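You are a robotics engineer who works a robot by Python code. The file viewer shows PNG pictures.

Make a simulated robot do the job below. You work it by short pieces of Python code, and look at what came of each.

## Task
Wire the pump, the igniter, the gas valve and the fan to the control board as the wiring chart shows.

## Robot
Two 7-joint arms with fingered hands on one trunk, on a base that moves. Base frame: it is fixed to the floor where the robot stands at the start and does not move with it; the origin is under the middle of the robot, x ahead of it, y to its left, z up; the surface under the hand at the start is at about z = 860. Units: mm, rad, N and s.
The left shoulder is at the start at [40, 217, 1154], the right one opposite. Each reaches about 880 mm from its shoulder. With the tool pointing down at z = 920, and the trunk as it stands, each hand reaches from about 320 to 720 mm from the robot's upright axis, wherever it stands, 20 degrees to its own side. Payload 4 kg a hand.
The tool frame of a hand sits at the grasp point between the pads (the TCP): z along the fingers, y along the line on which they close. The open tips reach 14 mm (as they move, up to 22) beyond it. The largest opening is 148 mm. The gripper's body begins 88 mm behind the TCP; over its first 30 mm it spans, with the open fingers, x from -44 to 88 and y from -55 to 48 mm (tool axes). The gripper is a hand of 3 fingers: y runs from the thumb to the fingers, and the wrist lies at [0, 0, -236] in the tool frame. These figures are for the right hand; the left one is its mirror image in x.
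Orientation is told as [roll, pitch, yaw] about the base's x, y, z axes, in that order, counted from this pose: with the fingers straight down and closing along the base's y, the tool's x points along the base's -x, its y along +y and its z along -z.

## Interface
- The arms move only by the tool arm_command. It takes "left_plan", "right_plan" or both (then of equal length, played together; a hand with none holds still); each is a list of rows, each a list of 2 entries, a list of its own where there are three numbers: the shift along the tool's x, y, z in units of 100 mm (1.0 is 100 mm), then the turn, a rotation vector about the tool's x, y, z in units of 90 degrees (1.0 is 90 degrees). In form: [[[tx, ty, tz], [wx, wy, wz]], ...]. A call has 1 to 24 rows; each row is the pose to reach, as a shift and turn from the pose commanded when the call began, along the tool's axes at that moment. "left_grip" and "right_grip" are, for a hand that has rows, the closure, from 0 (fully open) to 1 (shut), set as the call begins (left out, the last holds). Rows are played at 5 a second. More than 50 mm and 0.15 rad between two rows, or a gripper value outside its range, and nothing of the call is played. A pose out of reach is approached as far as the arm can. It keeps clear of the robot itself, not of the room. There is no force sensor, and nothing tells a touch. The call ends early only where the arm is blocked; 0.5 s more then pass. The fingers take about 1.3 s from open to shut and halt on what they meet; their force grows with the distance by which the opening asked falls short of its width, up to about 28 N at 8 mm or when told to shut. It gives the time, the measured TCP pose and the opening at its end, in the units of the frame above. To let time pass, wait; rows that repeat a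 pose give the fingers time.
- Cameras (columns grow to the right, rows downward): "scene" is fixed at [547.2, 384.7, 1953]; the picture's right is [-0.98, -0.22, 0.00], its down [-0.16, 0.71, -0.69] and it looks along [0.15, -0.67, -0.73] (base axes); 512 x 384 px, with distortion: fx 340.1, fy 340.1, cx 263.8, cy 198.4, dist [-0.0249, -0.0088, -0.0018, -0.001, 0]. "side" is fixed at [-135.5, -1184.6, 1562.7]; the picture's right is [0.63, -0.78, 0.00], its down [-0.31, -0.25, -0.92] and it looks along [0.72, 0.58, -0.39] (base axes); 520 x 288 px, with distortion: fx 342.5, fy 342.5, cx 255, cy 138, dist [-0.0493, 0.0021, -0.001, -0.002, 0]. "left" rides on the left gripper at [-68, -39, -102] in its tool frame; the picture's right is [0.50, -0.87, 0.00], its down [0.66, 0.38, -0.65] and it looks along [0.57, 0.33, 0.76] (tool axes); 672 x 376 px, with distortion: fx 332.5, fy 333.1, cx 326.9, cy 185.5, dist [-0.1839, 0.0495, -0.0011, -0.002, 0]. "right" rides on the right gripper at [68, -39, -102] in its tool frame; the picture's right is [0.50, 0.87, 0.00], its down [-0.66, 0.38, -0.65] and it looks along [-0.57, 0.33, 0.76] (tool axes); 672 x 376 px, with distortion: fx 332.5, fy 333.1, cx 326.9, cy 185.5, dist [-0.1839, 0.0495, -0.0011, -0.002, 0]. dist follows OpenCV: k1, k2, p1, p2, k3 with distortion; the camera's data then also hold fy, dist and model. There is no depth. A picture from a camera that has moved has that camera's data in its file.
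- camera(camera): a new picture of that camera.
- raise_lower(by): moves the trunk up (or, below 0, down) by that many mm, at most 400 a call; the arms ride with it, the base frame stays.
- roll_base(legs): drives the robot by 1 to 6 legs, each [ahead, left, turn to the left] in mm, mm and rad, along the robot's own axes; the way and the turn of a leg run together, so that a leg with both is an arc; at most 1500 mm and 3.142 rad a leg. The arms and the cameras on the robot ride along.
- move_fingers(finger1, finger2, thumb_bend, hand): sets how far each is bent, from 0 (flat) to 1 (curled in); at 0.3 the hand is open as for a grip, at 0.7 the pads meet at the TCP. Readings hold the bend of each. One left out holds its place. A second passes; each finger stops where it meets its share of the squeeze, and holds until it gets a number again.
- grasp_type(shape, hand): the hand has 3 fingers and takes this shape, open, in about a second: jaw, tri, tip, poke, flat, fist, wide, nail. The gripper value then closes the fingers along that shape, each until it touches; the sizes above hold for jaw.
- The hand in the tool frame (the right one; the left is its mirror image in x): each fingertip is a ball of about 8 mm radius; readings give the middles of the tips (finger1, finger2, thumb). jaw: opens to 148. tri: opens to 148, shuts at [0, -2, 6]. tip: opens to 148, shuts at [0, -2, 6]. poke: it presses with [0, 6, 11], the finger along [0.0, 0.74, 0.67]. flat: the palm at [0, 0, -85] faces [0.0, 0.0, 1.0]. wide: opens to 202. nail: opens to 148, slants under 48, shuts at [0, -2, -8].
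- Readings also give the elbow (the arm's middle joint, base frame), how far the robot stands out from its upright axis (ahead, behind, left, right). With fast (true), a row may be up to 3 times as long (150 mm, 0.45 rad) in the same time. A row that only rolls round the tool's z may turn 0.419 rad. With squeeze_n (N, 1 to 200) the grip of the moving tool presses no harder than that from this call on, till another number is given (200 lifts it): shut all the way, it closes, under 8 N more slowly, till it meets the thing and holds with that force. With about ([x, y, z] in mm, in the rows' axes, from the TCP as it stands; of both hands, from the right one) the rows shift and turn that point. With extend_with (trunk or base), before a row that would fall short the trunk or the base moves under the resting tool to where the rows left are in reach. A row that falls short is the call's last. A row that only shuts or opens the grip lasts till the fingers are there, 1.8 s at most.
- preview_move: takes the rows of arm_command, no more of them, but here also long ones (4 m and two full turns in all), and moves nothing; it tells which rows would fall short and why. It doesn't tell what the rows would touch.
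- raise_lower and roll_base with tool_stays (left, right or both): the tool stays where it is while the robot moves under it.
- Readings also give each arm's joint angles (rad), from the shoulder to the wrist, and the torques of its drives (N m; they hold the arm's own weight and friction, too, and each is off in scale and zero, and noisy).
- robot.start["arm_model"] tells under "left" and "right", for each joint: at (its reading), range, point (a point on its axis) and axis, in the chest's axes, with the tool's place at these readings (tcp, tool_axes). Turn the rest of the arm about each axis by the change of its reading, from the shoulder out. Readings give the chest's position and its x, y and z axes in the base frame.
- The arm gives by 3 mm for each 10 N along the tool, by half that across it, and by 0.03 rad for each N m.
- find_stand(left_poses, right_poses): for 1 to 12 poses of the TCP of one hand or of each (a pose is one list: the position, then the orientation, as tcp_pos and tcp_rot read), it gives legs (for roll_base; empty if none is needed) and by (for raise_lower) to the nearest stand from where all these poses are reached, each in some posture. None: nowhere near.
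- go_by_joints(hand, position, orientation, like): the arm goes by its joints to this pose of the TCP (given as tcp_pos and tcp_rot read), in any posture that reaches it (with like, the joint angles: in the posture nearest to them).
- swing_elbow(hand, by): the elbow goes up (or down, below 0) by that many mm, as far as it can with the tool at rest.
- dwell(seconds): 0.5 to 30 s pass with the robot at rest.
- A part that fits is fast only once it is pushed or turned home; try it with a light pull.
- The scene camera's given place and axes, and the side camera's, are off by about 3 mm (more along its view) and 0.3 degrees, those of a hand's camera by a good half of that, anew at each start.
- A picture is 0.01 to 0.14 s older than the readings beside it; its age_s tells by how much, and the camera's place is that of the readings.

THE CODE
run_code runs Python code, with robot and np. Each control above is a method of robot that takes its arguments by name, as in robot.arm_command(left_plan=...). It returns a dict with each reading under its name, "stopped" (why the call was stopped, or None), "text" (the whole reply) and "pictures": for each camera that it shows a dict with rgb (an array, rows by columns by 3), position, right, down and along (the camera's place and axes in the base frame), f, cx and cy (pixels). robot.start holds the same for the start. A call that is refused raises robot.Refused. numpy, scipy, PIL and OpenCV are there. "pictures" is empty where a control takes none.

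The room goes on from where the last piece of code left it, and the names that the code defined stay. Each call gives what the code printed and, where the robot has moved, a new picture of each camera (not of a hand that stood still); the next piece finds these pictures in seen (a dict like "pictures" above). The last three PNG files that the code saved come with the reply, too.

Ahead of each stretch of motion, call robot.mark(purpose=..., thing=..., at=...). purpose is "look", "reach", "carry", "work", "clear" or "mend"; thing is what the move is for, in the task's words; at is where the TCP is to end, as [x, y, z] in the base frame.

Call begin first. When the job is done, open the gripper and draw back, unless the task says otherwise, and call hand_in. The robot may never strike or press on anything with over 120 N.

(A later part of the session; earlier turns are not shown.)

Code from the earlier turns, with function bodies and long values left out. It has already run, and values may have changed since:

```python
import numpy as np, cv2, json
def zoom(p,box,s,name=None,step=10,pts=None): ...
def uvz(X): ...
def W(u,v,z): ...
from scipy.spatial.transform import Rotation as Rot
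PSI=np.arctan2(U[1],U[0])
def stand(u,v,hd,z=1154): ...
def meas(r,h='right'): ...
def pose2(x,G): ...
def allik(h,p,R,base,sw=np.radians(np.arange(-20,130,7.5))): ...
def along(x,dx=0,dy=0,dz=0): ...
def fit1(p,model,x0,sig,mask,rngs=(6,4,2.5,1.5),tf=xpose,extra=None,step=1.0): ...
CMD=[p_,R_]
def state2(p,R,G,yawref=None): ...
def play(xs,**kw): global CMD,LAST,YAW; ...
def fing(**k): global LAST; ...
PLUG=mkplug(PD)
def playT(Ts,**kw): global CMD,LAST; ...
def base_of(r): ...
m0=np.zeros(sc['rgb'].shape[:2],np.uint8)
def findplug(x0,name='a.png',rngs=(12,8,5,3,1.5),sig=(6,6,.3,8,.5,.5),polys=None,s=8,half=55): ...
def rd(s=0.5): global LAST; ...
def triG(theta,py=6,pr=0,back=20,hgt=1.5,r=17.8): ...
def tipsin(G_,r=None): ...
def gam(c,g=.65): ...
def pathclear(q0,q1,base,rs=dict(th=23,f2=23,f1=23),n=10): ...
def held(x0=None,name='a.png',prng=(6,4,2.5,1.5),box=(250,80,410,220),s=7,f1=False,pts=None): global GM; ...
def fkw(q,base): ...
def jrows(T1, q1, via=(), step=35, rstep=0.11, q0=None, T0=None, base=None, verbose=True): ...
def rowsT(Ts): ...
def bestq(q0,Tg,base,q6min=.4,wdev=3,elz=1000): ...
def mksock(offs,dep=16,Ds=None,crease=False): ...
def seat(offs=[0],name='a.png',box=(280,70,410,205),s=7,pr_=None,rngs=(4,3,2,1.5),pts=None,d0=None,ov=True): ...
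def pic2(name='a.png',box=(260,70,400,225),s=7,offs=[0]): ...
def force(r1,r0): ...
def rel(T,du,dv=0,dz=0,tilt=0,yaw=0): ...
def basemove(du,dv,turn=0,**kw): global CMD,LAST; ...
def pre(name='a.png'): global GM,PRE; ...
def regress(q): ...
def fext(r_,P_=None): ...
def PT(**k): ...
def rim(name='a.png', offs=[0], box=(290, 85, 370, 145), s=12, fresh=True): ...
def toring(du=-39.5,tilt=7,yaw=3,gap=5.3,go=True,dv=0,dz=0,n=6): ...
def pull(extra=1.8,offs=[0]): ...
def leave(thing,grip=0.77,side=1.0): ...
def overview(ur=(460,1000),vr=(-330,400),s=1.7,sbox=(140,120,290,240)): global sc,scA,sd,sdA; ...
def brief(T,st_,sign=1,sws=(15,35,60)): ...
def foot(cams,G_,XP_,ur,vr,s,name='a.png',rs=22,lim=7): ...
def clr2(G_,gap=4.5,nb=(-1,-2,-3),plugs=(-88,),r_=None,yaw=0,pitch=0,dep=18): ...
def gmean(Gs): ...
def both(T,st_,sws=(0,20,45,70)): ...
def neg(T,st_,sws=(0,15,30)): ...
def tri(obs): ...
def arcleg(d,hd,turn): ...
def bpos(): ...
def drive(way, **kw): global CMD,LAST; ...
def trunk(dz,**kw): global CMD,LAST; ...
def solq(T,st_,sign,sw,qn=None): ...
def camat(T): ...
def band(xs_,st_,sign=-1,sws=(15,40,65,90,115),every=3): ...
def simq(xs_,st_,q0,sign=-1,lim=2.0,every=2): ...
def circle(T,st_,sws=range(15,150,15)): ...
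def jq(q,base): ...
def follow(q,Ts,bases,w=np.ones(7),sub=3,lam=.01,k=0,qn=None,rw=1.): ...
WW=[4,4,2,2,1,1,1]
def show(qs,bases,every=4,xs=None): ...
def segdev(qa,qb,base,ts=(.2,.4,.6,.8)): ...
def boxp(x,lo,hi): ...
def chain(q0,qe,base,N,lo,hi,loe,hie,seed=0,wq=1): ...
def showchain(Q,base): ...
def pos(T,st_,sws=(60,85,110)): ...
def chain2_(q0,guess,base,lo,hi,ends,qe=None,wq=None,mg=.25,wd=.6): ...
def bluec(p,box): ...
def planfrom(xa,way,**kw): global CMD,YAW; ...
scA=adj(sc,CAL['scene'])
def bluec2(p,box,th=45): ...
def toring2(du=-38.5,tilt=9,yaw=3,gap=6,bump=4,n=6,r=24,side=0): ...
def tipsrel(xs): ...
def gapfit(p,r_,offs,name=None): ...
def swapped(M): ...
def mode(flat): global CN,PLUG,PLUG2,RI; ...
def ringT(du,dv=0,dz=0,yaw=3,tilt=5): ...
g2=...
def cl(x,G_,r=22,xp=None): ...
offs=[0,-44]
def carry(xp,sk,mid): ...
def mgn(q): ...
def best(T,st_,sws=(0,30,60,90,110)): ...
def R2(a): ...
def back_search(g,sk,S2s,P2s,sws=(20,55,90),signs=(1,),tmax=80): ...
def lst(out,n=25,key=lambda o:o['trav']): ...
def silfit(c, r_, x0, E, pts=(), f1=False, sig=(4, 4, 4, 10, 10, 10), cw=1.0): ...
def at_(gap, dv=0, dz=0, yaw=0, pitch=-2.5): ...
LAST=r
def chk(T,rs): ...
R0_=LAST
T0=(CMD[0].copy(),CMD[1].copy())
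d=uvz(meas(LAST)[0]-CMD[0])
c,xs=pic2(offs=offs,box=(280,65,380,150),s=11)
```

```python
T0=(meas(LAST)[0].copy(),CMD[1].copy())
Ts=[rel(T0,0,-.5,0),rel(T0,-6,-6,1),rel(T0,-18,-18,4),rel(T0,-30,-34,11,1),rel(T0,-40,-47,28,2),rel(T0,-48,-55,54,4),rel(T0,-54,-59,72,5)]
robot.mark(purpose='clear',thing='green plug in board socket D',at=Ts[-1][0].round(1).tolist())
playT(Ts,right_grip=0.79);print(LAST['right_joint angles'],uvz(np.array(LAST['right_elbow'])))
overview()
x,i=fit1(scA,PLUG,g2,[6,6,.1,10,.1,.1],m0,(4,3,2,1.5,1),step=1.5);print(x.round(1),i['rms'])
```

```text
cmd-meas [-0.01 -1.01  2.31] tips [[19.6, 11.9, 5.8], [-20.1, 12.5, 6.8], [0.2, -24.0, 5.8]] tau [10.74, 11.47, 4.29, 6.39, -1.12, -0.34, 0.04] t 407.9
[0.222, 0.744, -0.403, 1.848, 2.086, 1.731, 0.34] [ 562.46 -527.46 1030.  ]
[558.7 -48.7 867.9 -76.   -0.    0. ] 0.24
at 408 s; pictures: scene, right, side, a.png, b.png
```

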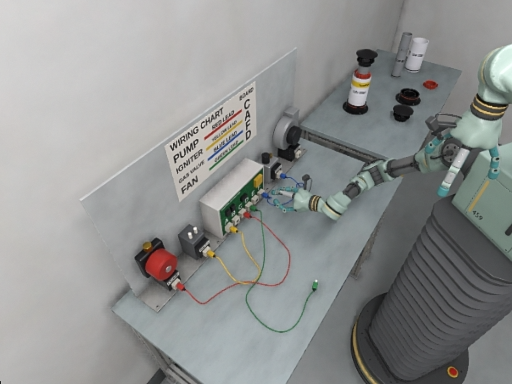

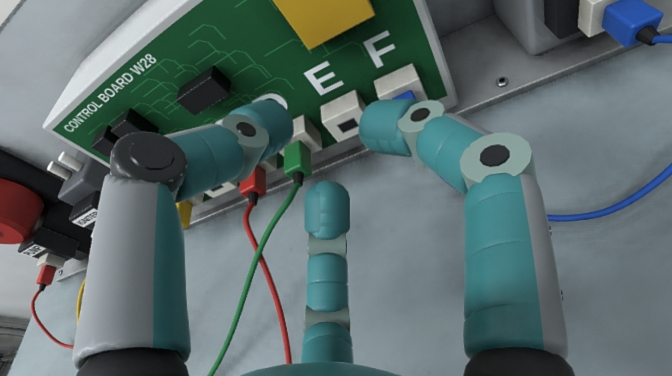

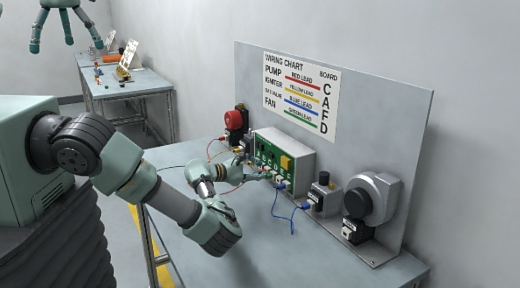

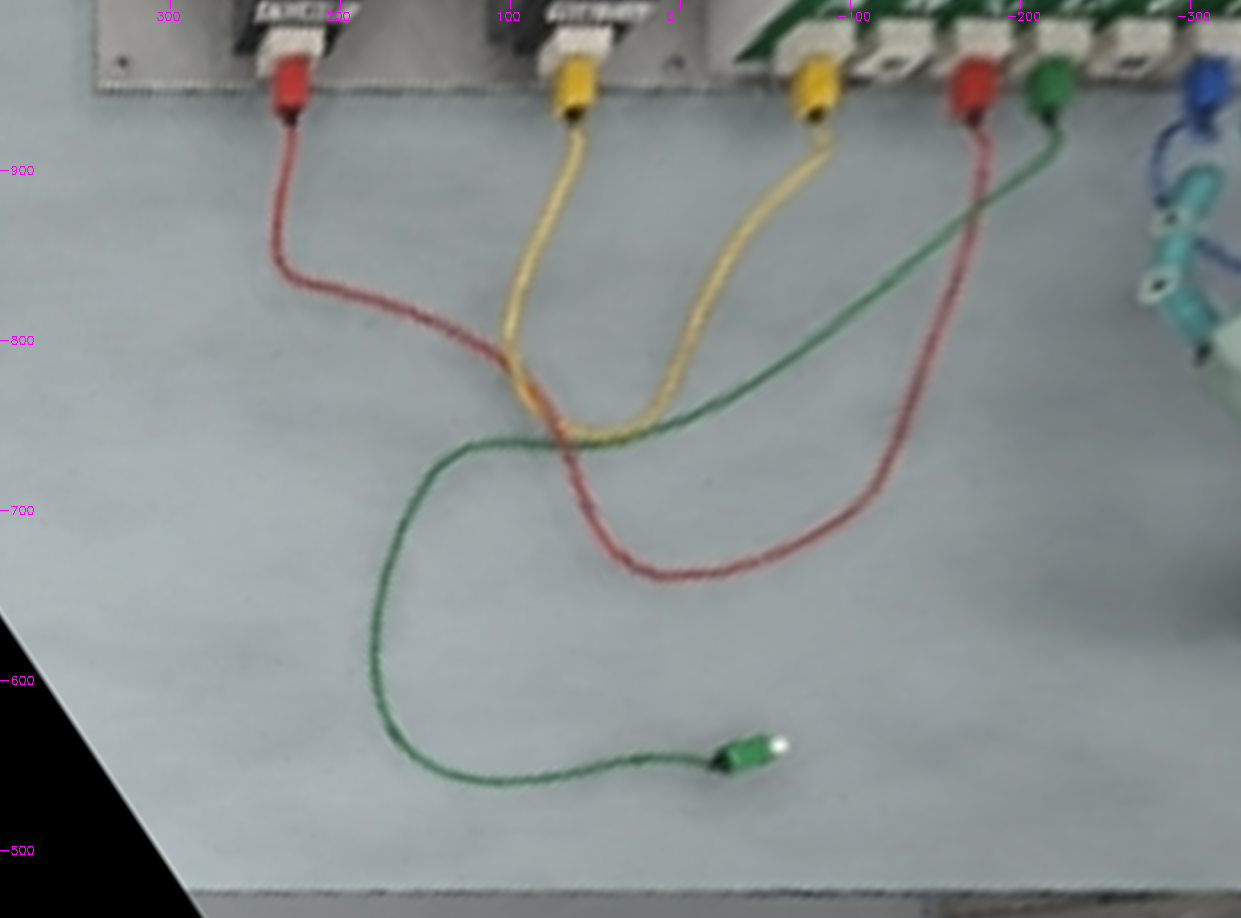

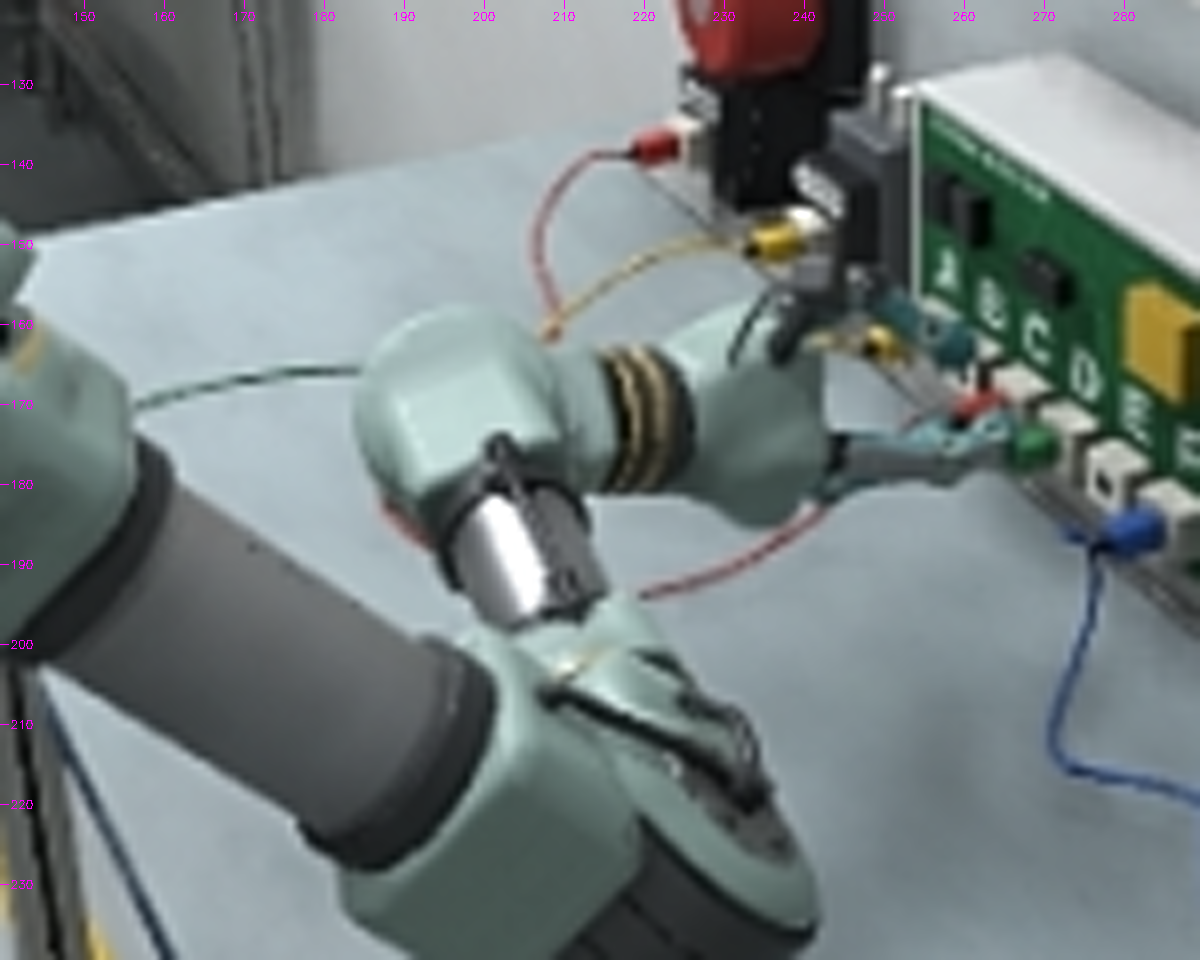

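```python
g2=x.copy();SKC=np.array([938.2,-585,914.9]);DEP=14.4;offs=[0]
G=triG(54,py=3,pr=0.5,back=18,hgt=1.6)
Ti=pose2(np.r_[SKC+[-8,0,0],0,90,-2.8],G)
for s2 in [(140,-775,55),(140,-830,55),(140,-880,55),(155,-830,55),(140,-830,40),(140,-780,25),(155,-880,40)]:
    for z in (1293,):
        sol=[s for s in allik('right',Ti[0],Ti[1],stand(*s2,z),np.radians([30,45,60,85])) if s[1][5]>0 and abs(s[1][2])<2.2 and s[1][1]<1.55]
        print(s2,' | '.join('%d:%.1f,%.1f,%.1f z%d'%(a+.1,*q[4:],el[2]) for a,q,mg,el in sol),'q4 %.1f'%sol[0][1][3] if sol else '')
S2s=[(145,v,hd,1293) for v in (-780,-840) for hd in (40,55)]
P2s=[(u,v,y) for u in (660,720,780) for v in (-520,-590,-650) for y in (-25,-12,0)]
out=back_search(g2,SKC,S2s,P2s,sws=(60,85));print(len(out));lst(out,40)
```

```text
5,1.3 z1015 | 85:1.9,0.8,1.5 z1069 q4 1.4
(140, -830, 55) 30:2.2,0.2,0.8 z975 | 45:2.0,0.4,1.1 z994 | 60:1.9,0.5,1.3 z1020 | 85:1.9,0.8,1.5 z1071 q4 1.3
(140, -880, 55) 30:1.9,0.3,1.0 z986 | 45:1.9,0.4,1.2 z1004 | 60:1.9,0.6,1.3 z1027 | 85:2.0,0.9,1.5 z1074 q4 1.1
(155, -830, 55) 30:2.2,0.2,0.7 z970 | 45:2.0,0.4,1.1 z990 | 60:1.9,0.6,1.2 z1017 | 85:2.0,0.9,1.4 z1070 q4 1.3
(140, -830, 40) 30:1.7,0.2,1.3 z1000 | 45:1.7,0.4,1.4 z1016 | 60:1.8,0.5,1.5 z1037 | 85:1.9,0.8,1.6 z1078 q4 1.0
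(140, -780, 25) 30:0.7,0.2,2.4 z1027 | 45:1.2,0.3,2.0 z1038 | 60:1.4,0.4,1.9 z1053 | 85:1.7,0.6,1.9 z1082 q4 0.7
(155, -880, 40) 30:1.6,0.3,1.4 z1011 | 45:1.7,0.4,1.4 z1025 | 60:1.8,0.6,1.5 z1043 | 85:2.0,0.8,1.6 z1080 q4 0.9
45
(-5, 235, -11, 1293) -> (145, -780, 40, 1293) (720, -520, -25) sw 60 [0.9, -0.1, -1.1, 0.8, 2.1, 2.3, -1.0] -> [0.4, 0.6, -0.7, 1.3, 1.9, 0.6, 1.3] m 0.19 ez 1021 q6min 0.7 trav 1026
(-5, 235, -11, 1293) -> (145, -780, 40, 1293) (720, -520, -25) sw 85 [1.0, -0.0, -1.4, 0.8, 2.5, 2.3, -0.9] -> [0.7, 0.7, -1.2, 1.3, 1.9, 0.9, 1.5] m 0.27 ez 1076 q6min 1.0 trav 1026
(-43, 282, -11, 1293) -> (145, -780, 40, 1293) (780, -520, -25) sw 60 [1.0, -0.1, -1.0, 0.5, 2.3, 2.0, -0.9] -> [0.4, 0.6, -0.7, 1.3, 1.9, 0.6, 1.3] m 0.28 ez 1021 q6min 0.7 trav 1078
(-43, 282, -11, 1293) -> (145, -780, 40, 1293) (780, -520, -25) sw 85 [1.0, -0.1, -1.3, 0.5, 2.7, 2.0, -0.8] -> [0.7, 0.7, -1.2, 1.3, 1.9, 0.9, 1.5] m 0.19 ez 1076 q6min 1.0 trav 1078
(-43, 282, 4, 1293) -> (145, -780, 55, 1293) (780, -520, -25) sw 60 [0.7, 0.2, -0.7, 1.1, 1.9, 2.4, -1.2] -> [0.0, 0.7, -0.3, 1.5, 2.0, 0.6, 1.2] m 0.16 ez 1009 q6min 0.7 trav 1078
(3, 241, -11, 1293) -> (145, -840, 40, 1293) (720, -590, -25) sw 85 [1.0, 0.0, -1.5, 0.9, 2.6, 2.3, -0.8] -> [0.8, 0.6, -1.4, 1.1, 2.0, 0.9, 1.5] m 0.24 ez 1078 q6min 1.0 trav 1091
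(12, 326, -11, 1293) -> (145, -780, 40, 1293) (780, -590, -25) sw 60 [0.8, 0.2, -1.1, 1.1, 2.2, 2.3, -1.1] -> [0.4, 0.6, -0.7, 1.3, 1.9, 0.6, 1.3] m 0.22 ez 1021 q6min 0.7 trav 1114
(12, 326, -11, 1293) -> (145, -780, 40, 1293) (780, -590, -25) sw 85 [1.0, 0.2, -1.4, 1.1, 2.5, 2.3, -0.9] -> [0.7, 0.7, -1.2, 1.3, 1.9, 0.9, 1.5] m 0.32 ez 1076 q6min 1.0 trav 1114
(46, 274, -24, 1293) -> (145, -840, 40, 1293) (660, -520, -12) sw 60 [0.9, -0.1, -1.3, 0.9, 2.2, 2.3, -1.0] -> [0.6, 0.5, -0.9, 1.1, 1.9, 0.6, 1.3] m 0.25 ez 1026 q6min 0.8 trav 1119
(46, 274, -24, 1293) -> (145, -840, 40, 1293) (660, -520, -12) sw 85 [1.0, -0.1, -1.6, 0.9, 2.6, 2.3, -0.8] -> [0.8, 0.6, -1.4, 1.1, 2.0, 0.9, 1.5] m 0.26 ez 1078 q6min 1.0 trav 1119
(73, 355, -24, 1293) -> (145, -780, 40, 1293) (720, -520, -12) sw 60 [0.8, 0.1, -1.2, 1.2, 2.2, 2.3, -1.1] -> [0.4, 0.6, -0.7, 1.3, 1.9, 0.6, 1.3] m 0.25 ez 1021 q6min 0.7 trav 1137
(73, 355, -24, 1293) -> (145, -780, 40, 1293) (720, -520, -12) sw 85 [1.0, 0.1, -1.5, 1.2, 2.5, 2.3, -0.9] -> [0.7, 0.7, -1.2, 1.3, 1.9, 0.9, 1.5] m 0.33 ez 1076 q6min 1.0 trav 1137
(-35, 288, -11, 1293) -> (145, -840, 40, 1293) (780, -590, -25) sw 60 [1.0, -0.1, -1.1, 0.7, 2.4, 2.1, -0.9] -> [0.6, 0.5, -0.9, 1.1, 1.9, 0.6, 1.3] m 0.34 ez 1026 q6min 0.8 trav 1142
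(58, 363, -11, 1293) -> (145, -780, 40, 1293) (780, -650, -25) sw 85 [1.0, 0.4, -1.4, 1.4, 2.4, 2.5, -0.9] -> [0.7, 0.7, -1.2, 1.3, 1.9, 0.9, 1.5] m 0.17 ez 1076 q6min 1.0 trav 1147
(12, 326, -11, 1293) -> (145, -840, 40, 1293) (780, -650, -25) sw 60 [0.9, 0.2, -1.2, 1.1, 2.3, 2.3, -1.0] -> [0.6, 0.5, -0.9, 1.1, 1.9, 0.6, 1.3] m 0.23 ez 1026 q6min 0.8 trav 1173
(12, 326, -11, 1293) -> (145, -840, 40, 1293) (780, -650, -25) sw 85 [1.0, 0.2, -1.5, 1.1, 2.7, 2.3, -0.8] -> [0.8, 0.6, -1.4, 1.1, 2.0, 0.9, 1.5] m 0.19 ez 1078 q6min 1.0 trav 1173
(19, 328, -24, 1293) -> (145, -840, 40, 1293) (720, -520, -12) sw 60 [0.9, -0.1, -1.2, 0.8, 2.4, 2.0, -0.9] -> [0.6, 0.5, -0.9, 1.1, 1.9, 0.6, 1.3] m 0.27 ez 1026 q6min 0.8 trav 1175
(47, 408, -24, 1293) -> (145, -780, 40, 1293) (780, -520, -12) sw 60 [0.9, 0.1, -1.1, 1.0, 2.3, 2.1, -1.0] -> [0.4, 0.6, -0.7, 1.3, 1.9, 0.6, 1.3] m 0.38 ez 1021 q6min 0.7 trav 1192
(47, 408, -24, 1293) -> (145, -780, 40, 1293) (780, -520, -12) sw 85 [1.0, 0.1, -1.4, 1.0, 2.6, 2.0, -0.8] -> [0.7, 0.7, -1.2, 1.3, 1.9, 0.9, 1.5] m 0.22 ez 1076 q6min 1.0 trav 1192
(47, 408, -9, 1293) -> (145, -780, 55, 1293) (780, -520, -12) sw 60 [0.6, 0.3, -0.8, 1.3, 2.0, 2.3, -1.3] -> [0.0, 0.7, -0.3, 1.5, 2.0, 0.6, 1.2] m 0.30 ez 1014 q6min 0.7 trav 1192
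(47, 408, -9, 1293) -> (145, -780, 55, 1293) (780, -520, -12) sw 85 [0.7, 0.4, -1.0, 1.3, 2.2, 2.3, -1.1] -> [0.2, 0.9, -0.7, 1.5, 1.9, 0.9, 1.4] m 0.25 ez 1052 q6min 1.0 trav 1192
(82, 359, -24, 1293) -> (145, -840, 40, 1293) (720, -590, -12) sw 60 [0.8, 0.1, -1.3, 1.2, 2.2, 2.4, -1.1] -> [0.6, 0.5, -0.9, 1.1, 1.9, 0.6, 1.3] m 0.21 ez 1026 q6min 0.8 trav 1201
(82, 359, -24, 1293) -> (145, -840, 40, 1293) (720, -590, -12) sw 85 [1.0, 0.1, -1.6, 1.2, 2.6, 2.3, -0.8] -> [0.8, 0.6, -1.4, 1.1, 2.0, 0.9, 1.5] m 0.26 ez 1078 q6min 1.0 trav 1201
(124, 374, -36, 1293) -> (145, -840, 40, 1293) (660, -520, 0) sw 60 [0.8, -0.0, -1.3, 1.2, 2.2, 2.3, -1.1] -> [0.6, 0.5, -0.9, 1.1, 1.9, 0.6, 1.3] m 0.33 ez 1026 q6min 0.8 trav 1214
(124, 374, -36, 1293) -> (145, -840, 40, 1293) (660, -520, 0) sw 85 [1.0, 0.0, -1.7, 1.2, 2.6, 2.2, -0.8] -> [0.8, 0.6, -1.4, 1.1, 2.0, 0.9, 1.5] m 0.27 ez 1078 q6min 1.0 trav 1214
(110, 439, -24, 1293) -> (145, -780, 40, 1293) (780, -590, -12) sw 60 [0.8, 0.3, -1.2, 1.4, 2.3, 2.2, -1.1] -> [0.4, 0.6, -0.7, 1.3, 1.9, 0.6, 1.3] m 0.38 ez 1021 q6min 0.7 trav 1220
(110, 439, -24, 1293) -> (145, -780, 40, 1293) (780, -590, -12) sw 85 [1.0, 0.3, -1.5, 1.4, 2.5, 2.2, -0.9] -> [0.7, 0.7, -1.2, 1.3, 1.9, 0.9, 1.5] m 0.30 ez 1076 q6min 1.0 trav 1220
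(136, 385, -24, 1293) -> (145, -840, 40, 1293) (720, -650, -12) sw 85 [1.0, 0.3, -1.6, 1.5, 2.5, 2.5, -0.9] -> [0.8, 0.6, -1.4, 1.1, 2.0, 0.9, 1.5] m 0.19 ez 1078 q6min 1.0 trav 1225
(-7, 382, -9, 1293) -> (145, -840, 55, 1293) (780, -520, -12) sw 60 [0.8, 0.2, -0.9, 1.0, 2.2, 2.1, -1.1] -> [0.2, 0.7, -0.5, 1.4, 2.0, 0.7, 1.2] m 0.46 ez 1015 q6min 0.8 trav 1232
(-7, 382, -9, 1293) -> (145, -840, 55, 1293) (780, -520, -12) sw 85 [0.9, 0.3, -1.2, 1.0, 2.4, 2.2, -0.9] -> [0.5, 0.8, -1.0, 1.4, 2.0, 1.0, 1.4] m 0.39 ez 1073 q6min 1.1 trav 1232
(56, 413, -24, 1293) -> (145, -840, 40, 1293) (780, -590, -12) sw 60 [0.9, 0.1, -1.2, 1.1, 2.4, 2.1, -1.0] -> [0.6, 0.5, -0.9, 1.1, 1.9, 0.6, 1.3] m 0.37 ez 1026 q6min 0.8 trav 1256
(56, 413, -9, 1293) -> (145, -840, 55, 1293) (780, -590, -12) sw 60 [0.7, 0.4, -0.9, 1.4, 2.1, 2.3, -1.2] -> [0.2, 0.7, -0.5, 1.4, 2.0, 0.7, 1.2] m 0.23 ez 1015 q6min 0.8 trav 1256
(56, 413, -9, 1293) -> (145, -840, 55, 1293) (780, -590, -12) sw 85 [0.8, 0.5, -1.2, 1.4, 2.3, 2.4, -1.0] -> [0.5, 0.8, -1.0, 1.4, 2.0, 1.0, 1.4] m 0.25 ez 1073 q6min 1.1 trav 1256
(110, 432, -36, 1293) -> (145, -840, 40, 1293) (720, -520, 0) sw 60 [0.9, 0.0, -1.3, 1.1, 2.4, 2.0, -1.0] -> [0.6, 0.5, -0.9, 1.1, 1.9, 0.6, 1.3] m 0.36 ez 1026 q6min 0.8 trav 1273
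(110, 432, -21, 1293) -> (145, -840, 55, 1293) (720, -520, 0) sw 60 [0.7, 0.3, -1.0, 1.4, 2.1, 2.3, -1.2] -> [0.2, 0.7, -0.5, 1.4, 2.0, 0.7, 1.2] m 0.32 ez 1015 q6min 0.8 trav 1273
(110, 432, -21, 1293) -> (145, -840, 55, 1293) (720, -520, 0) sw 85 [0.8, 0.4, -1.3, 1.4, 2.3, 2.3, -1.1] -> [0.5, 0.8, -1.0, 1.4, 2.0, 1.0, 1.4] m 0.30 ez 1066 q6min 1.1 trav 1273
(110, 439, -24, 1293) -> (145, -840, 40, 1293) (780, -650, -12) sw 60 [0.8, 0.3, -1.2, 1.4, 2.3, 2.2, -1.1] -> [0.6, 0.5, -0.9, 1.1, 1.9, 0.6, 1.3] m 0.37 ez 1026 q6min 0.8 trav 1280
(110, 439, -24, 1293) -> (145, -840, 40, 1293) (780, -650, -12) sw 85 [1.0, 0.3, -1.6, 1.4, 2.7, 2.2, -0.8] -> [0.8, 0.6, -1.4, 1.1, 2.0, 0.9, 1.5] m 0.20 ez 1078 q6min 1.0 trav 1280
(153, 505, -36, 1293) -> (145, -780, 40, 1293) (780, -520, 0) sw 60 [0.8, 0.2, -1.2, 1.3, 2.4, 2.0, -1.1] -> [0.4, 0.6, -0.7, 1.3, 1.9, 0.6, 1.3] m 0.29 ez 1021 q6min 0.7 trav 1285
(153, 505, -36, 1293) -> (145, -780, 40, 1293) (780, -520, 0) sw 85 [1.0, 0.3, -1.5, 1.3, 2.7, 2.0, -0.8] -> [0.7, 0.7, -1.2, 1.3, 1.9, 0.9, 1.5] m 0.20 ez 1076 q6min 1.0 trav 1285
at 408 s; pictures: none, as the robot has not moved
```

```python
S1=(50,345,-13,1293);st1=stand(*S1);XP=g2.copy();YAW=XP[3]
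Th=pose2(along(XP,-28,0,35),G);qn=np.array([.85,.25,-1.1,1.2,2.25,2.3,-1.1])
q1=solq(Th,st1,1,60,qn)[1];print(q1.round(2))
show(follow(q1,[pose2(x,G) for x in (XP,along(XP,15,0,50))],st1,WW),st1,1)
b=bpos();lg=arcleg(np.array(S1[:2])-b[:2],PSI+np.radians(b[2]),S1[2]-b[2]);print(lg)
bs=base_of(LAST);q0=np.array(LAST['right_joint angles'])
def arcpts(lg,bs,q0):
    for k in np.linspace(0,1,6):
        t=lg[2]*k;d=(np.array([[np.sin(t),-(1-np.cos(t))],[1-np.cos(t),np.sin(t)]])/lg[2])@np.array(lg[:2]);p=np.array(bs[:2])+R2(np.degrees(bs[2]))@d
        x,R,el,wr=fkw(q0,(p[0],p[1],bs[2]+t,bs[3]));print(uvz(np.r_[p,0]).round(),uvz(x).round(),uvz(el).round(),uvz(wr).round())
arcpts(lg,bs,q0);pathclear(q0,q1,st1,n=6)
```

```text
[ 0.87  0.24 -1.22  1.4   1.88  2.86 -1.45]
   [559. -49. 868. -76.  -0.   0.] [ 0.8  0.2 -1.1  1.3  2.1  2.5 -1.2] elbow [ 285.    7. 1049.] wrist [ 520.  156. 1019.]
   [562. -63. 918. -76.  -0.   0.] [ 0.9  0.3 -1.1  1.4  2.   2.7 -1.4] elbow [ 294.  -18. 1072.] wrist [ 523.  141. 1069.]
[212.17059909655538, 736.4140272204343, -1.193088491714763]
[ 114. -374.    0.] [ 845. -242.  993.] [ 563. -528. 1031.] [ 617. -254. 1050.]
[  32. -245.    0.] [ 774. -289.  993.] [ 432. -501. 1031.] [ 549. -247. 1050.]
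[ -17. -100.    0.] [ 693. -318.  993.] [ 311. -443. 1031.] [ 484. -225. 1050.]
[-31.  52.   0.] [ 607. -328.  993.] [ 207. -358. 1031.] [ 427. -187. 1050.]
[ -8. 203.   0.] [ 522. -317.  993.] [ 126. -252. 1031.] [ 380. -137. 1050.]
[ 50. 345.   0.] [ 442. -286.  993.] [  72. -129. 1031.] [ 346.  -78. 1050.]
  tcp [ 442. -286.  993.] low 89 f20 umax 469 th1 elbow [  72. -129. 1031.]
  tcp [ 460. -246.  953.] low 50 f20 umax 496 th1 elbow [ 111. -110. 1022.]
  tcp [ 480. -199.  925.] low 23 f21 umax 525 th0 elbow [ 151.  -90. 1019.]
  tcp [ 499. -148.  908.] low 10 f21 umax 551 th0 elbow [ 191.  -69. 1022.]
  tcp [517. -97. 902.] low 9 f21 umax 570 th0 elbow [ 230.  -47. 1032.]
  tcp [533. -49. 906.] low 19 f21 umax 601 cam elbow [ 268.  -24. 1049.]
  tcp [548.  -4. 915.] low 34 th2 umax 627 cam elbow [ 302.    0. 1070.]
at 408 s; pictures: none, as the robot has not moved
```

```python
for S in [(50,345,-13,1325),(50,400,-15,1293),(50,400,-15,1325),(40,430,-15,1293),(70,440,-20,1293),(70,440,-20,1325),(20,380,-12,1293)]:
    st_=stand(*S);s=solq(Th,st_,1,60,qn)
    if s is None: print(S,None);continue
    qs=follow(s[1],[pose2(x,G) for x in (XP,along(XP,15,0,50))],st_,WW);o=''
    for s2 in [(145,-800,45),(145,-830,50)]:
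        T=fkw(qs[-1],stand(*s2,S[3]));o+=str(state2(T[0],T[1],G,0).round()[:4])
    print(S,s[1].round(2),qs[0][3:].round(1),qs[1][3:].round(1),o)
```

```text
(50, 345, -13, 1325) [ 0.84  0.22 -1.23  1.31  2.08  2.62 -1.2 ] [ 1.2  2.2  2.3 -1. ] [ 1.3  2.1  2.5 -1.2] [ 763. -582.  918.  -18.][ 741. -559.  918.  -13.]
(50, 400, -15, 1293) [ 0.86  0.3  -1.16  1.38  2.1   2.57 -1.28] [ 1.2  2.2  2.3 -1.1] [ 1.4  2.2  2.4 -1.3] [ 802. -588.  918.  -16.][ 781. -561.  918.  -11.]
(50, 400, -15, 1325) [ 0.83  0.27 -1.18  1.29  2.21  2.41 -1.12] [ 1.1  2.3  2.1 -1. ] [ 1.3  2.3  2.3 -1.1] [ 802. -588.  918.  -16.][ 781. -561.  918.  -11.]
(40, 430, -15, 1293) [ 0.87  0.32 -1.12  1.32  2.21  2.41 -1.2 ] [ 1.2  2.3  2.1 -1. ] [ 1.3  2.3  2.3 -1.2] [ 833. -594.  918.  -16.][ 813. -565.  918.  -11.]
(70, 440, -20, 1293) [ 0.86  0.3  -1.16  1.37  2.2   2.42 -1.22] [ 1.2  2.3  2.2 -1.1] [ 1.3  2.3  2.3 -1.2] [ 809. -566.  918.  -11.][ 786. -539.  918.   -6.]
(70, 440, -20, 1325) [ 0.83  0.27 -1.18  1.28  2.27  2.28 -1.09] [ 1.1  2.4  2.  -0.9] [ 1.2  2.3  2.2 -1.1] [ 809. -566.  918.  -11.][ 786. -539.  918.   -6.]
(20, 380, -12, 1293) [ 0.89  0.27 -1.16  1.27  2.16  2.52 -1.22] [ 1.1  2.3  2.2 -1.1] [ 1.3  2.2  2.4 -1.2] [ 812. -587.  918.  -19.][ 791. -559.  918.  -14.]
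at 408 s; pictures: none, as the robot has not moved
```

```python
S1=(60,425,-18,1293)
robot.mark(purpose='reach',thing='green lead plug (for the fan)',at=Th[0].round(1).tolist())
r=drive([S1[:3]]);st1=base_of(LAST);q0=np.array(LAST['right_joint angles'])
q1=solq(Th,st1,1,60,qn)[1];print(q1.round(2))
pathclear(q0,q1,st1,n=6)
Ts=jrows(Th,q1,via=[(505,-110,965)])
show(follow(q0,Ts,st1,WW),st1,4)
```

```text
base None [  60.57  414.28  -16.97 1292.9 ] tcp [ 411. -244.  987.] t 412.9
[ 0.86  0.3  -1.16  1.39  2.13  2.53 -1.27]
  tcp [ 409. -242.  993.] low 89 f20 umax 436 th1 elbow [  50.  -60. 1031.]
  tcp [ 435. -207.  954.] low 51 f20 umax 471 th0 elbow [  88.  -46. 1023.]
  tcp [ 461. -166.  926.] low 25 f21 umax 507 th0 elbow [ 127.  -32. 1021.]
  tcp [ 487. -122.  909.] low 11 f21 umax 538 th0 elbow [ 166.  -17. 1025.]
  tcp [510. -80. 903.] low 9 f21 umax 563 th0 elbow [ 205.   -1. 1035.]
  tcp [531. -40. 905.] low 18 f21 umax 596 cam elbow [ 242.   16. 1050.]
  tcp [548.  -4. 915.] low 34 th2 umax 627 cam elbow [ 277.   34. 1071.]
  plug [ 418. -263.  982. -107.   82.   -9.] q [ 0.24  0.72 -0.4   1.82  2.08  1.73  0.34] elbow z 1028 low 88 f20 umax 436
  plug [ 443. -234.  980. -104.   74.   -7.] q [ 0.32  0.7  -0.49  1.83  2.09  1.83  0.14] elbow z 1029 low 86 f20 umax 464
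  plug [ 465. -205.  975. -101.   66.   -5.] q [ 0.4   0.67 -0.59  1.83  2.09  1.93 -0.06] elbow z 1032 low 83 f20 umax 490
  plug [ 486. -175.  968.  -97.   56.   -3.] q [ 0.48  0.64 -0.68  1.81  2.1   2.03 -0.26] elbow z 1036 low 79 f21 umax 514
  plug [ 504. -144.  960.  -93.   47.   -1.] q [ 0.56  0.6  -0.77  1.79  2.1   2.13 -0.46] elbow z 1041 low 73 f21 umax 535
  plug [ 520. -114.  951.  -88.   37.    0.] q [ 0.64  0.56 -0.87  1.75  2.11  2.23 -0.66] elbow z 1048 low 67 f21 umax 553
  plug [533. -83. 938. -83.  25.   1.] q [ 0.71  0.5  -0.97  1.68  2.12  2.33 -0.86] elbow z 1055 low 59 f21 umax 568
  plug [544. -52. 921. -79.  13.   1.] q [ 0.79  0.42 -1.06  1.57  2.12  2.43 -1.06] elbow z 1062 low 48 f21 umax 596
  plug [552. -22. 903. -76.  -0.  -0.] q [ 0.86  0.3  -1.16  1.39  2.13  2.53 -1.27] elbow z 1071 low 36 th1 umax 627
17 rows
   [ 427. -254.  982. -106.   79.   -8.] [ 0.3  0.7 -0.4  1.8  2.1  1.8  0.3] elbow [  64.  -55. 1027.] wrist [ 340.  -21. 1051.]
   [ 481. -182.  970.  -98.   59.   -3.] [ 0.4  0.6 -0.5  1.8  2.1  2.  -0.3] elbow [ 122.  -30. 1018.] wrist [ 389.   36. 1070.]
   [ 518. -118.  953.  -89.   38.   -0.] [ 0.5  0.5 -0.7  1.8  2.   2.1 -0.8] elbow [ 173.   -4. 1018.] wrist [ 430.   88. 1079.]
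   [542. -60. 926. -80.  16.   1.] [ 0.6  0.3 -0.8  1.6  2.   2.3 -1.2] elbow [ 220.   32. 1023.] wrist [ 473.  141. 1071.]
   [552. -22. 903. -76.  -0.   0.] [ 0.7  0.2 -0.9  1.4  1.9  2.5 -1.4] elbow [ 259.   69. 1033.] wrist [ 513.  183. 1054.]
at 413 s; pictures: scene, right, left, side
```

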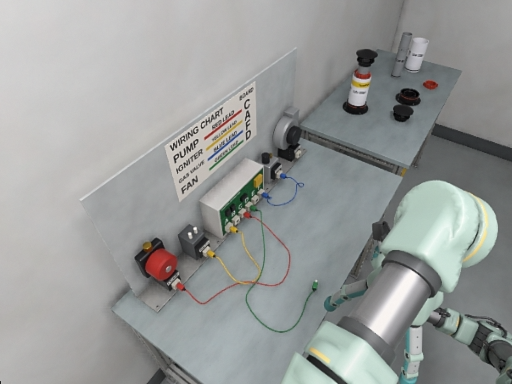

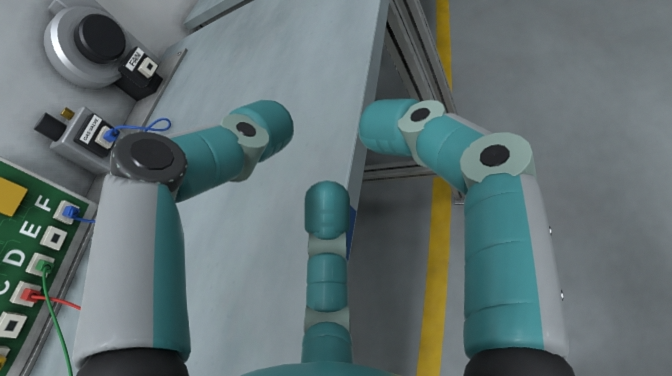

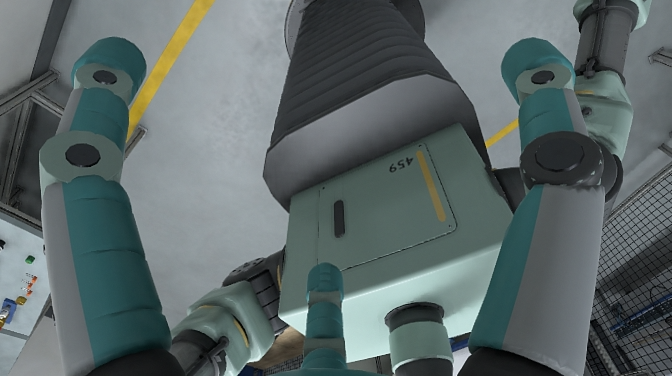

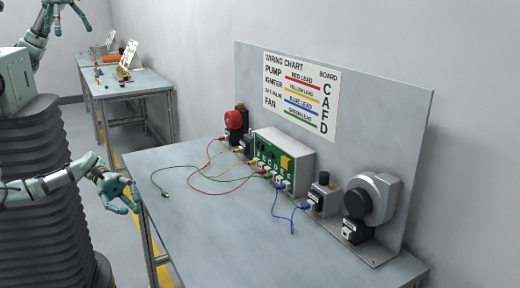

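```python
rows=[[(CMD[1].T@(p-CMD[0])/100).tolist(),(Rot.from_matrix(CMD[1].T@R).as_rotvec()/(np.pi/2)).tolist()] for p,R in Ts]
pv=robot.preview_move(right_plan=rows);print(pv['text'][:200])
if pv['text'].startswith('every row'):
    playT(Ts,right_grip=0.80);print(LAST['right_joint angles'],uvz(np.array(LAST['right_elbow'])));YAW=XP[3]
    x,c=findplug(XP,polys=[])
```

```text
every row is in reach
right fingertips at the last pose, as now bent (base frame): [[503.0, -221.0, 930.0], [487.0, -197.0, 903.0], [528.0, -204.0, 902.0]]
cmd-meas [ 1.61 -0.47 -1.07] tips [[19.6, 11.9, 5.8], [-20.1, 12.5, 6.8], [0.7, -22.6, 6.2]] tau [18.3, 0.14, 3.83, 5.93, -0.9, -0.36, 0.03] t 417.5
[0.78, 0.272, -1.018, 1.424, 1.953, 2.566, -1.412] [ 264.53   46.47 1052.  ]
plug [560.33 -50.16 868.11 -73.85   0.45  -0.05] 134 0.22
at 417 s; pictures: scene, right, side, a.png
```

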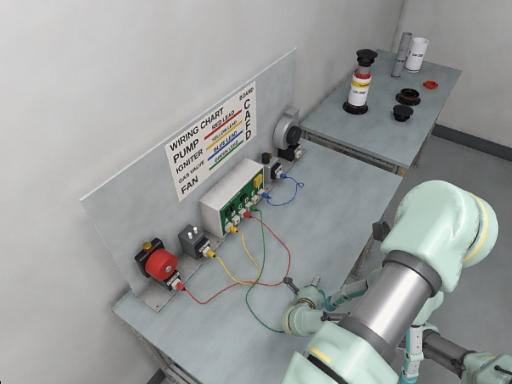

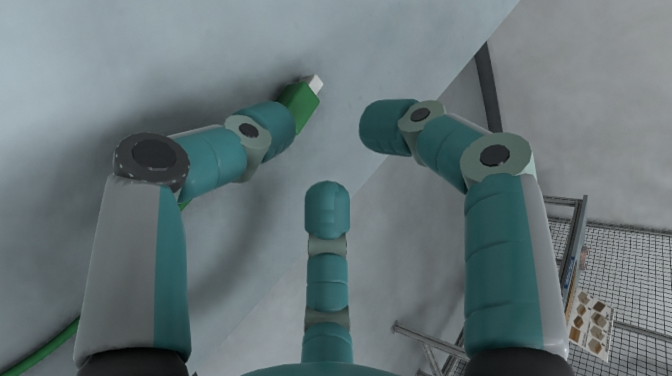

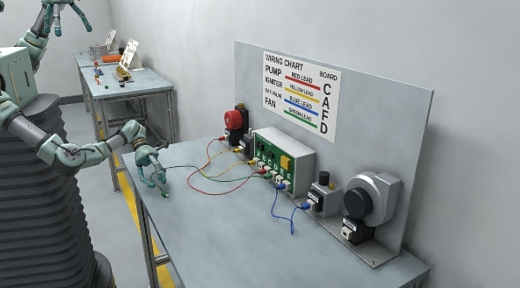

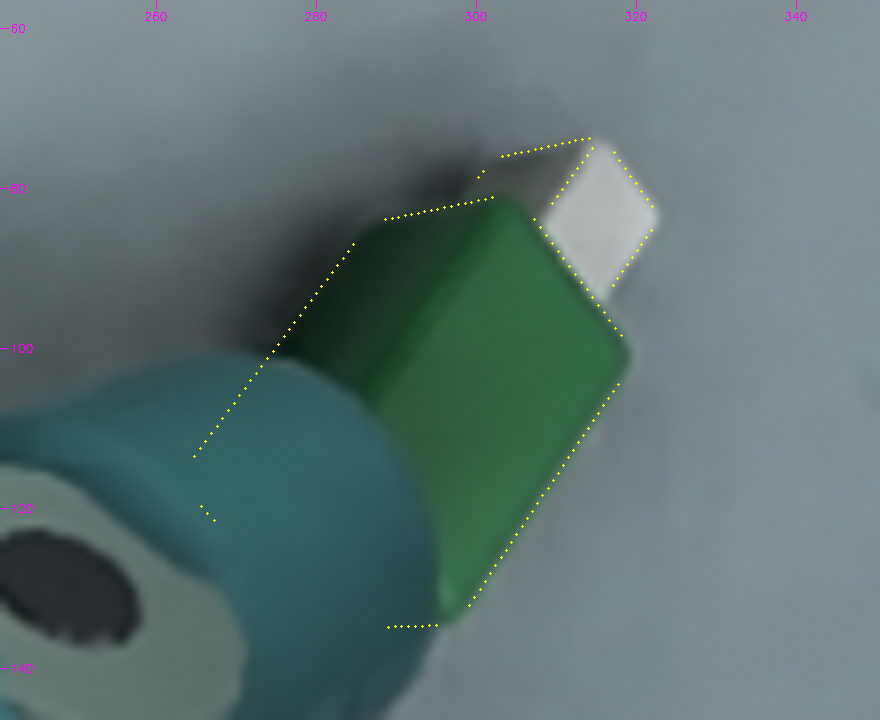

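```python
G=triG(54,py=3,pr=0.5,back=18,hgt=2.1)
XP=np.r_[x[:2],867.9,x[3],0,0];YAW=XP[3]
robot.mark(purpose='reach',thing='green lead plug (for the fan)',at=pose2(XP,G)[0].round(1).tolist())
r=play([along(XP,*d) for d in [(-20,.5,26),(-9,.5,14),(-2,.5,5),(0,.5,1),(0,.5,0)]]);print(r['right_joint torques'])
x=pre()
```

```text
cmd [560.81 -50.02 867.9  -73.85   0.     0.  ] meas [557.85 -49.65 868.85 -73.99   0.14   0.25] 
  q [0.707, 0.265, -0.915, 1.319, 2.096, 2.224, -1.227] elbow [ 250.   53. 1035.] tips [[19.6, 11.9, 5.8], [-20.1, 12.5, 6.8], [-0.3, -22.3, 6.0]] t 418.8
[16.25, 0.3, 3.42, 4.59, -0.36, -0.23, 0.09]
bend [0.62, 0.62, 0.62] tips [[19.6, 11.9, 5.8], [-20.1, 12.5, 6.8], [0.4, -22.3, 5.1]] gap 40.4 t 419.3
plug [559.81 -49.37 867.85 -73.64  -0.18  -0.31] 127 0.44 hand [557.93 -49.84 868.55 -73.99   0.14   0.25]
tips [ 0.1 -3.4 28.7] [-20.  -22.7   0.4] [-18.8  17.7   1.5]
at 419 s; pictures: scene, right, side, a.png
```

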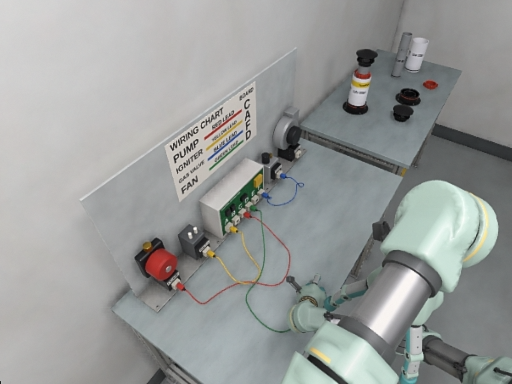

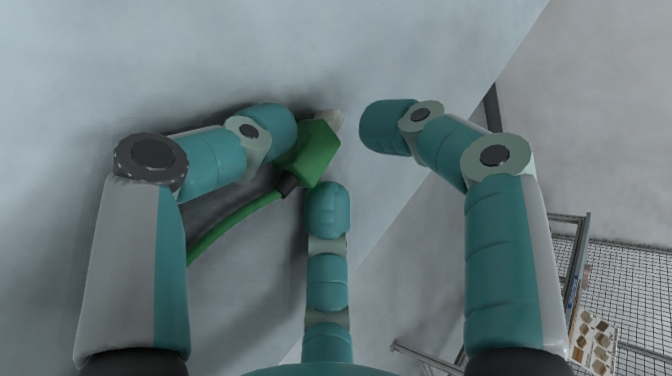

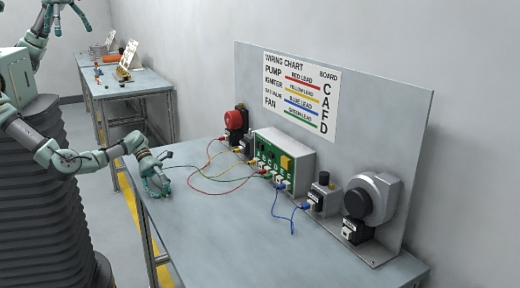

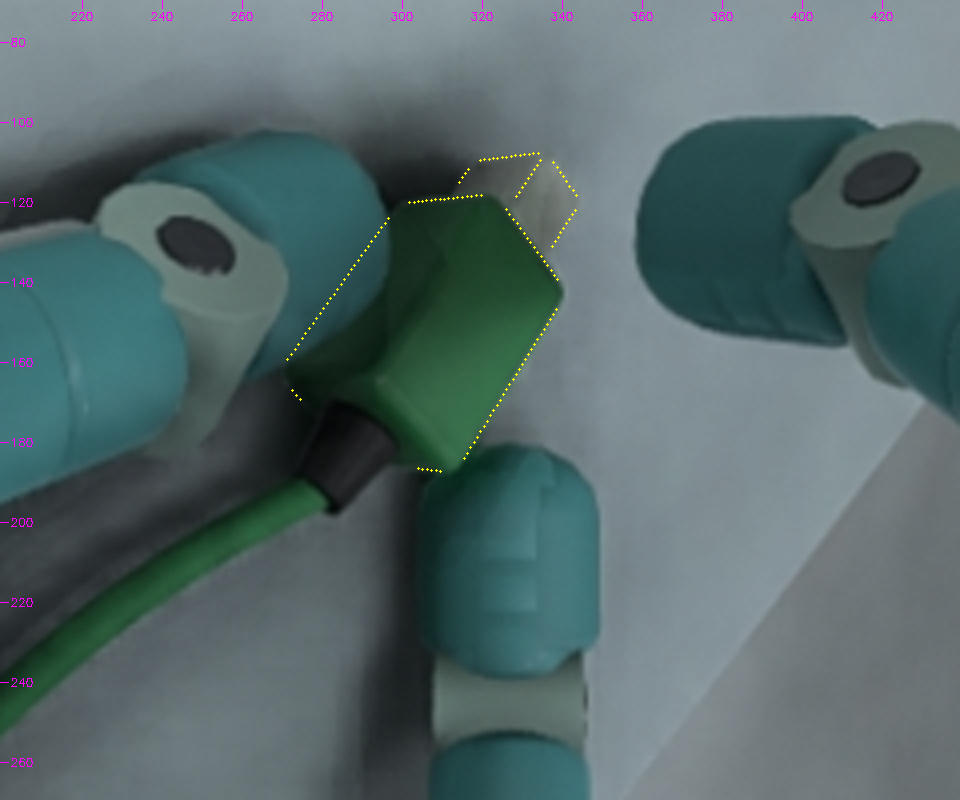

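```python
xt=along(XP,0.3,2.0,0.5)
r=play([xt,xt,xt],right_grip=0.97,squeeze_n=14);print(r['right_joint torques'])
robot.mark(purpose='carry',thing='green lead plug to the fan',at=W(*(SKC+[-58,-10,0])).round(1).tolist())
fing(finger1=0.70)
r=play([along(xt,*d) for d in [(0,0,4),(3,0,14),(10,0,28),(20,0,40),(26,0,46)]])
xx,c=held(x0=state2(*meas(LAST),G,YAW),f1=False)
zoom(gam(c,.6),(270,95,360,205),11,'b.png')
```

```text
cmd [562.33 -49.89 868.4  -73.85   0.     0.  ] meas [560.06 -49.33 869.25 -74.01   0.04   0.26] 
  q [0.709, 0.264, -0.913, 1.312, 2.098, 2.218, -1.227] elbow [ 250.   53. 1034.] tips [[5.0, 3.5, 1.3], [-10.9, 9.9, 5.1], [-0.1, -14.2, 5.3]] t 420.6
[18.27, 0.07, 3.24, 5.76, -0.84, -0.32, 0.06]
bend [0.7, 0.67, 0.66] tips [[8.8, 4.7, 3.9], [-10.9, 9.9, 5.1], [-0.1, -14.2, 5.3]] None
cmd [569.57 -74.86 914.4  -73.85   0.     0.  ] meas [567.66 -73.38 913.21 -73.93   0.02   0.12] 
  q [0.782, 0.323, -0.915, 1.382, 2.112, 2.313, -1.34] elbow [ 258.   28. 1054.] tips [[8.8, 4.7, 3.9], [-10.9, 9.9, 5.1], [-0.1, -14.2, 5.3]] t 423.0
plug [567.42 -75.06 913.97 -73.23  -1.81  -6.5 ] 53 0.23 [0.21 0.51 0.55 0.43 0.91 1.24] 
 handz [ 0.87 -0.04 -0.49] tips [-12.1   0.3  16.6] [-19.1 -13.3   3. ] [-18.5  13.1   1.3]
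at 423 s; pictures: scene, right, side, a.png, b.png
```

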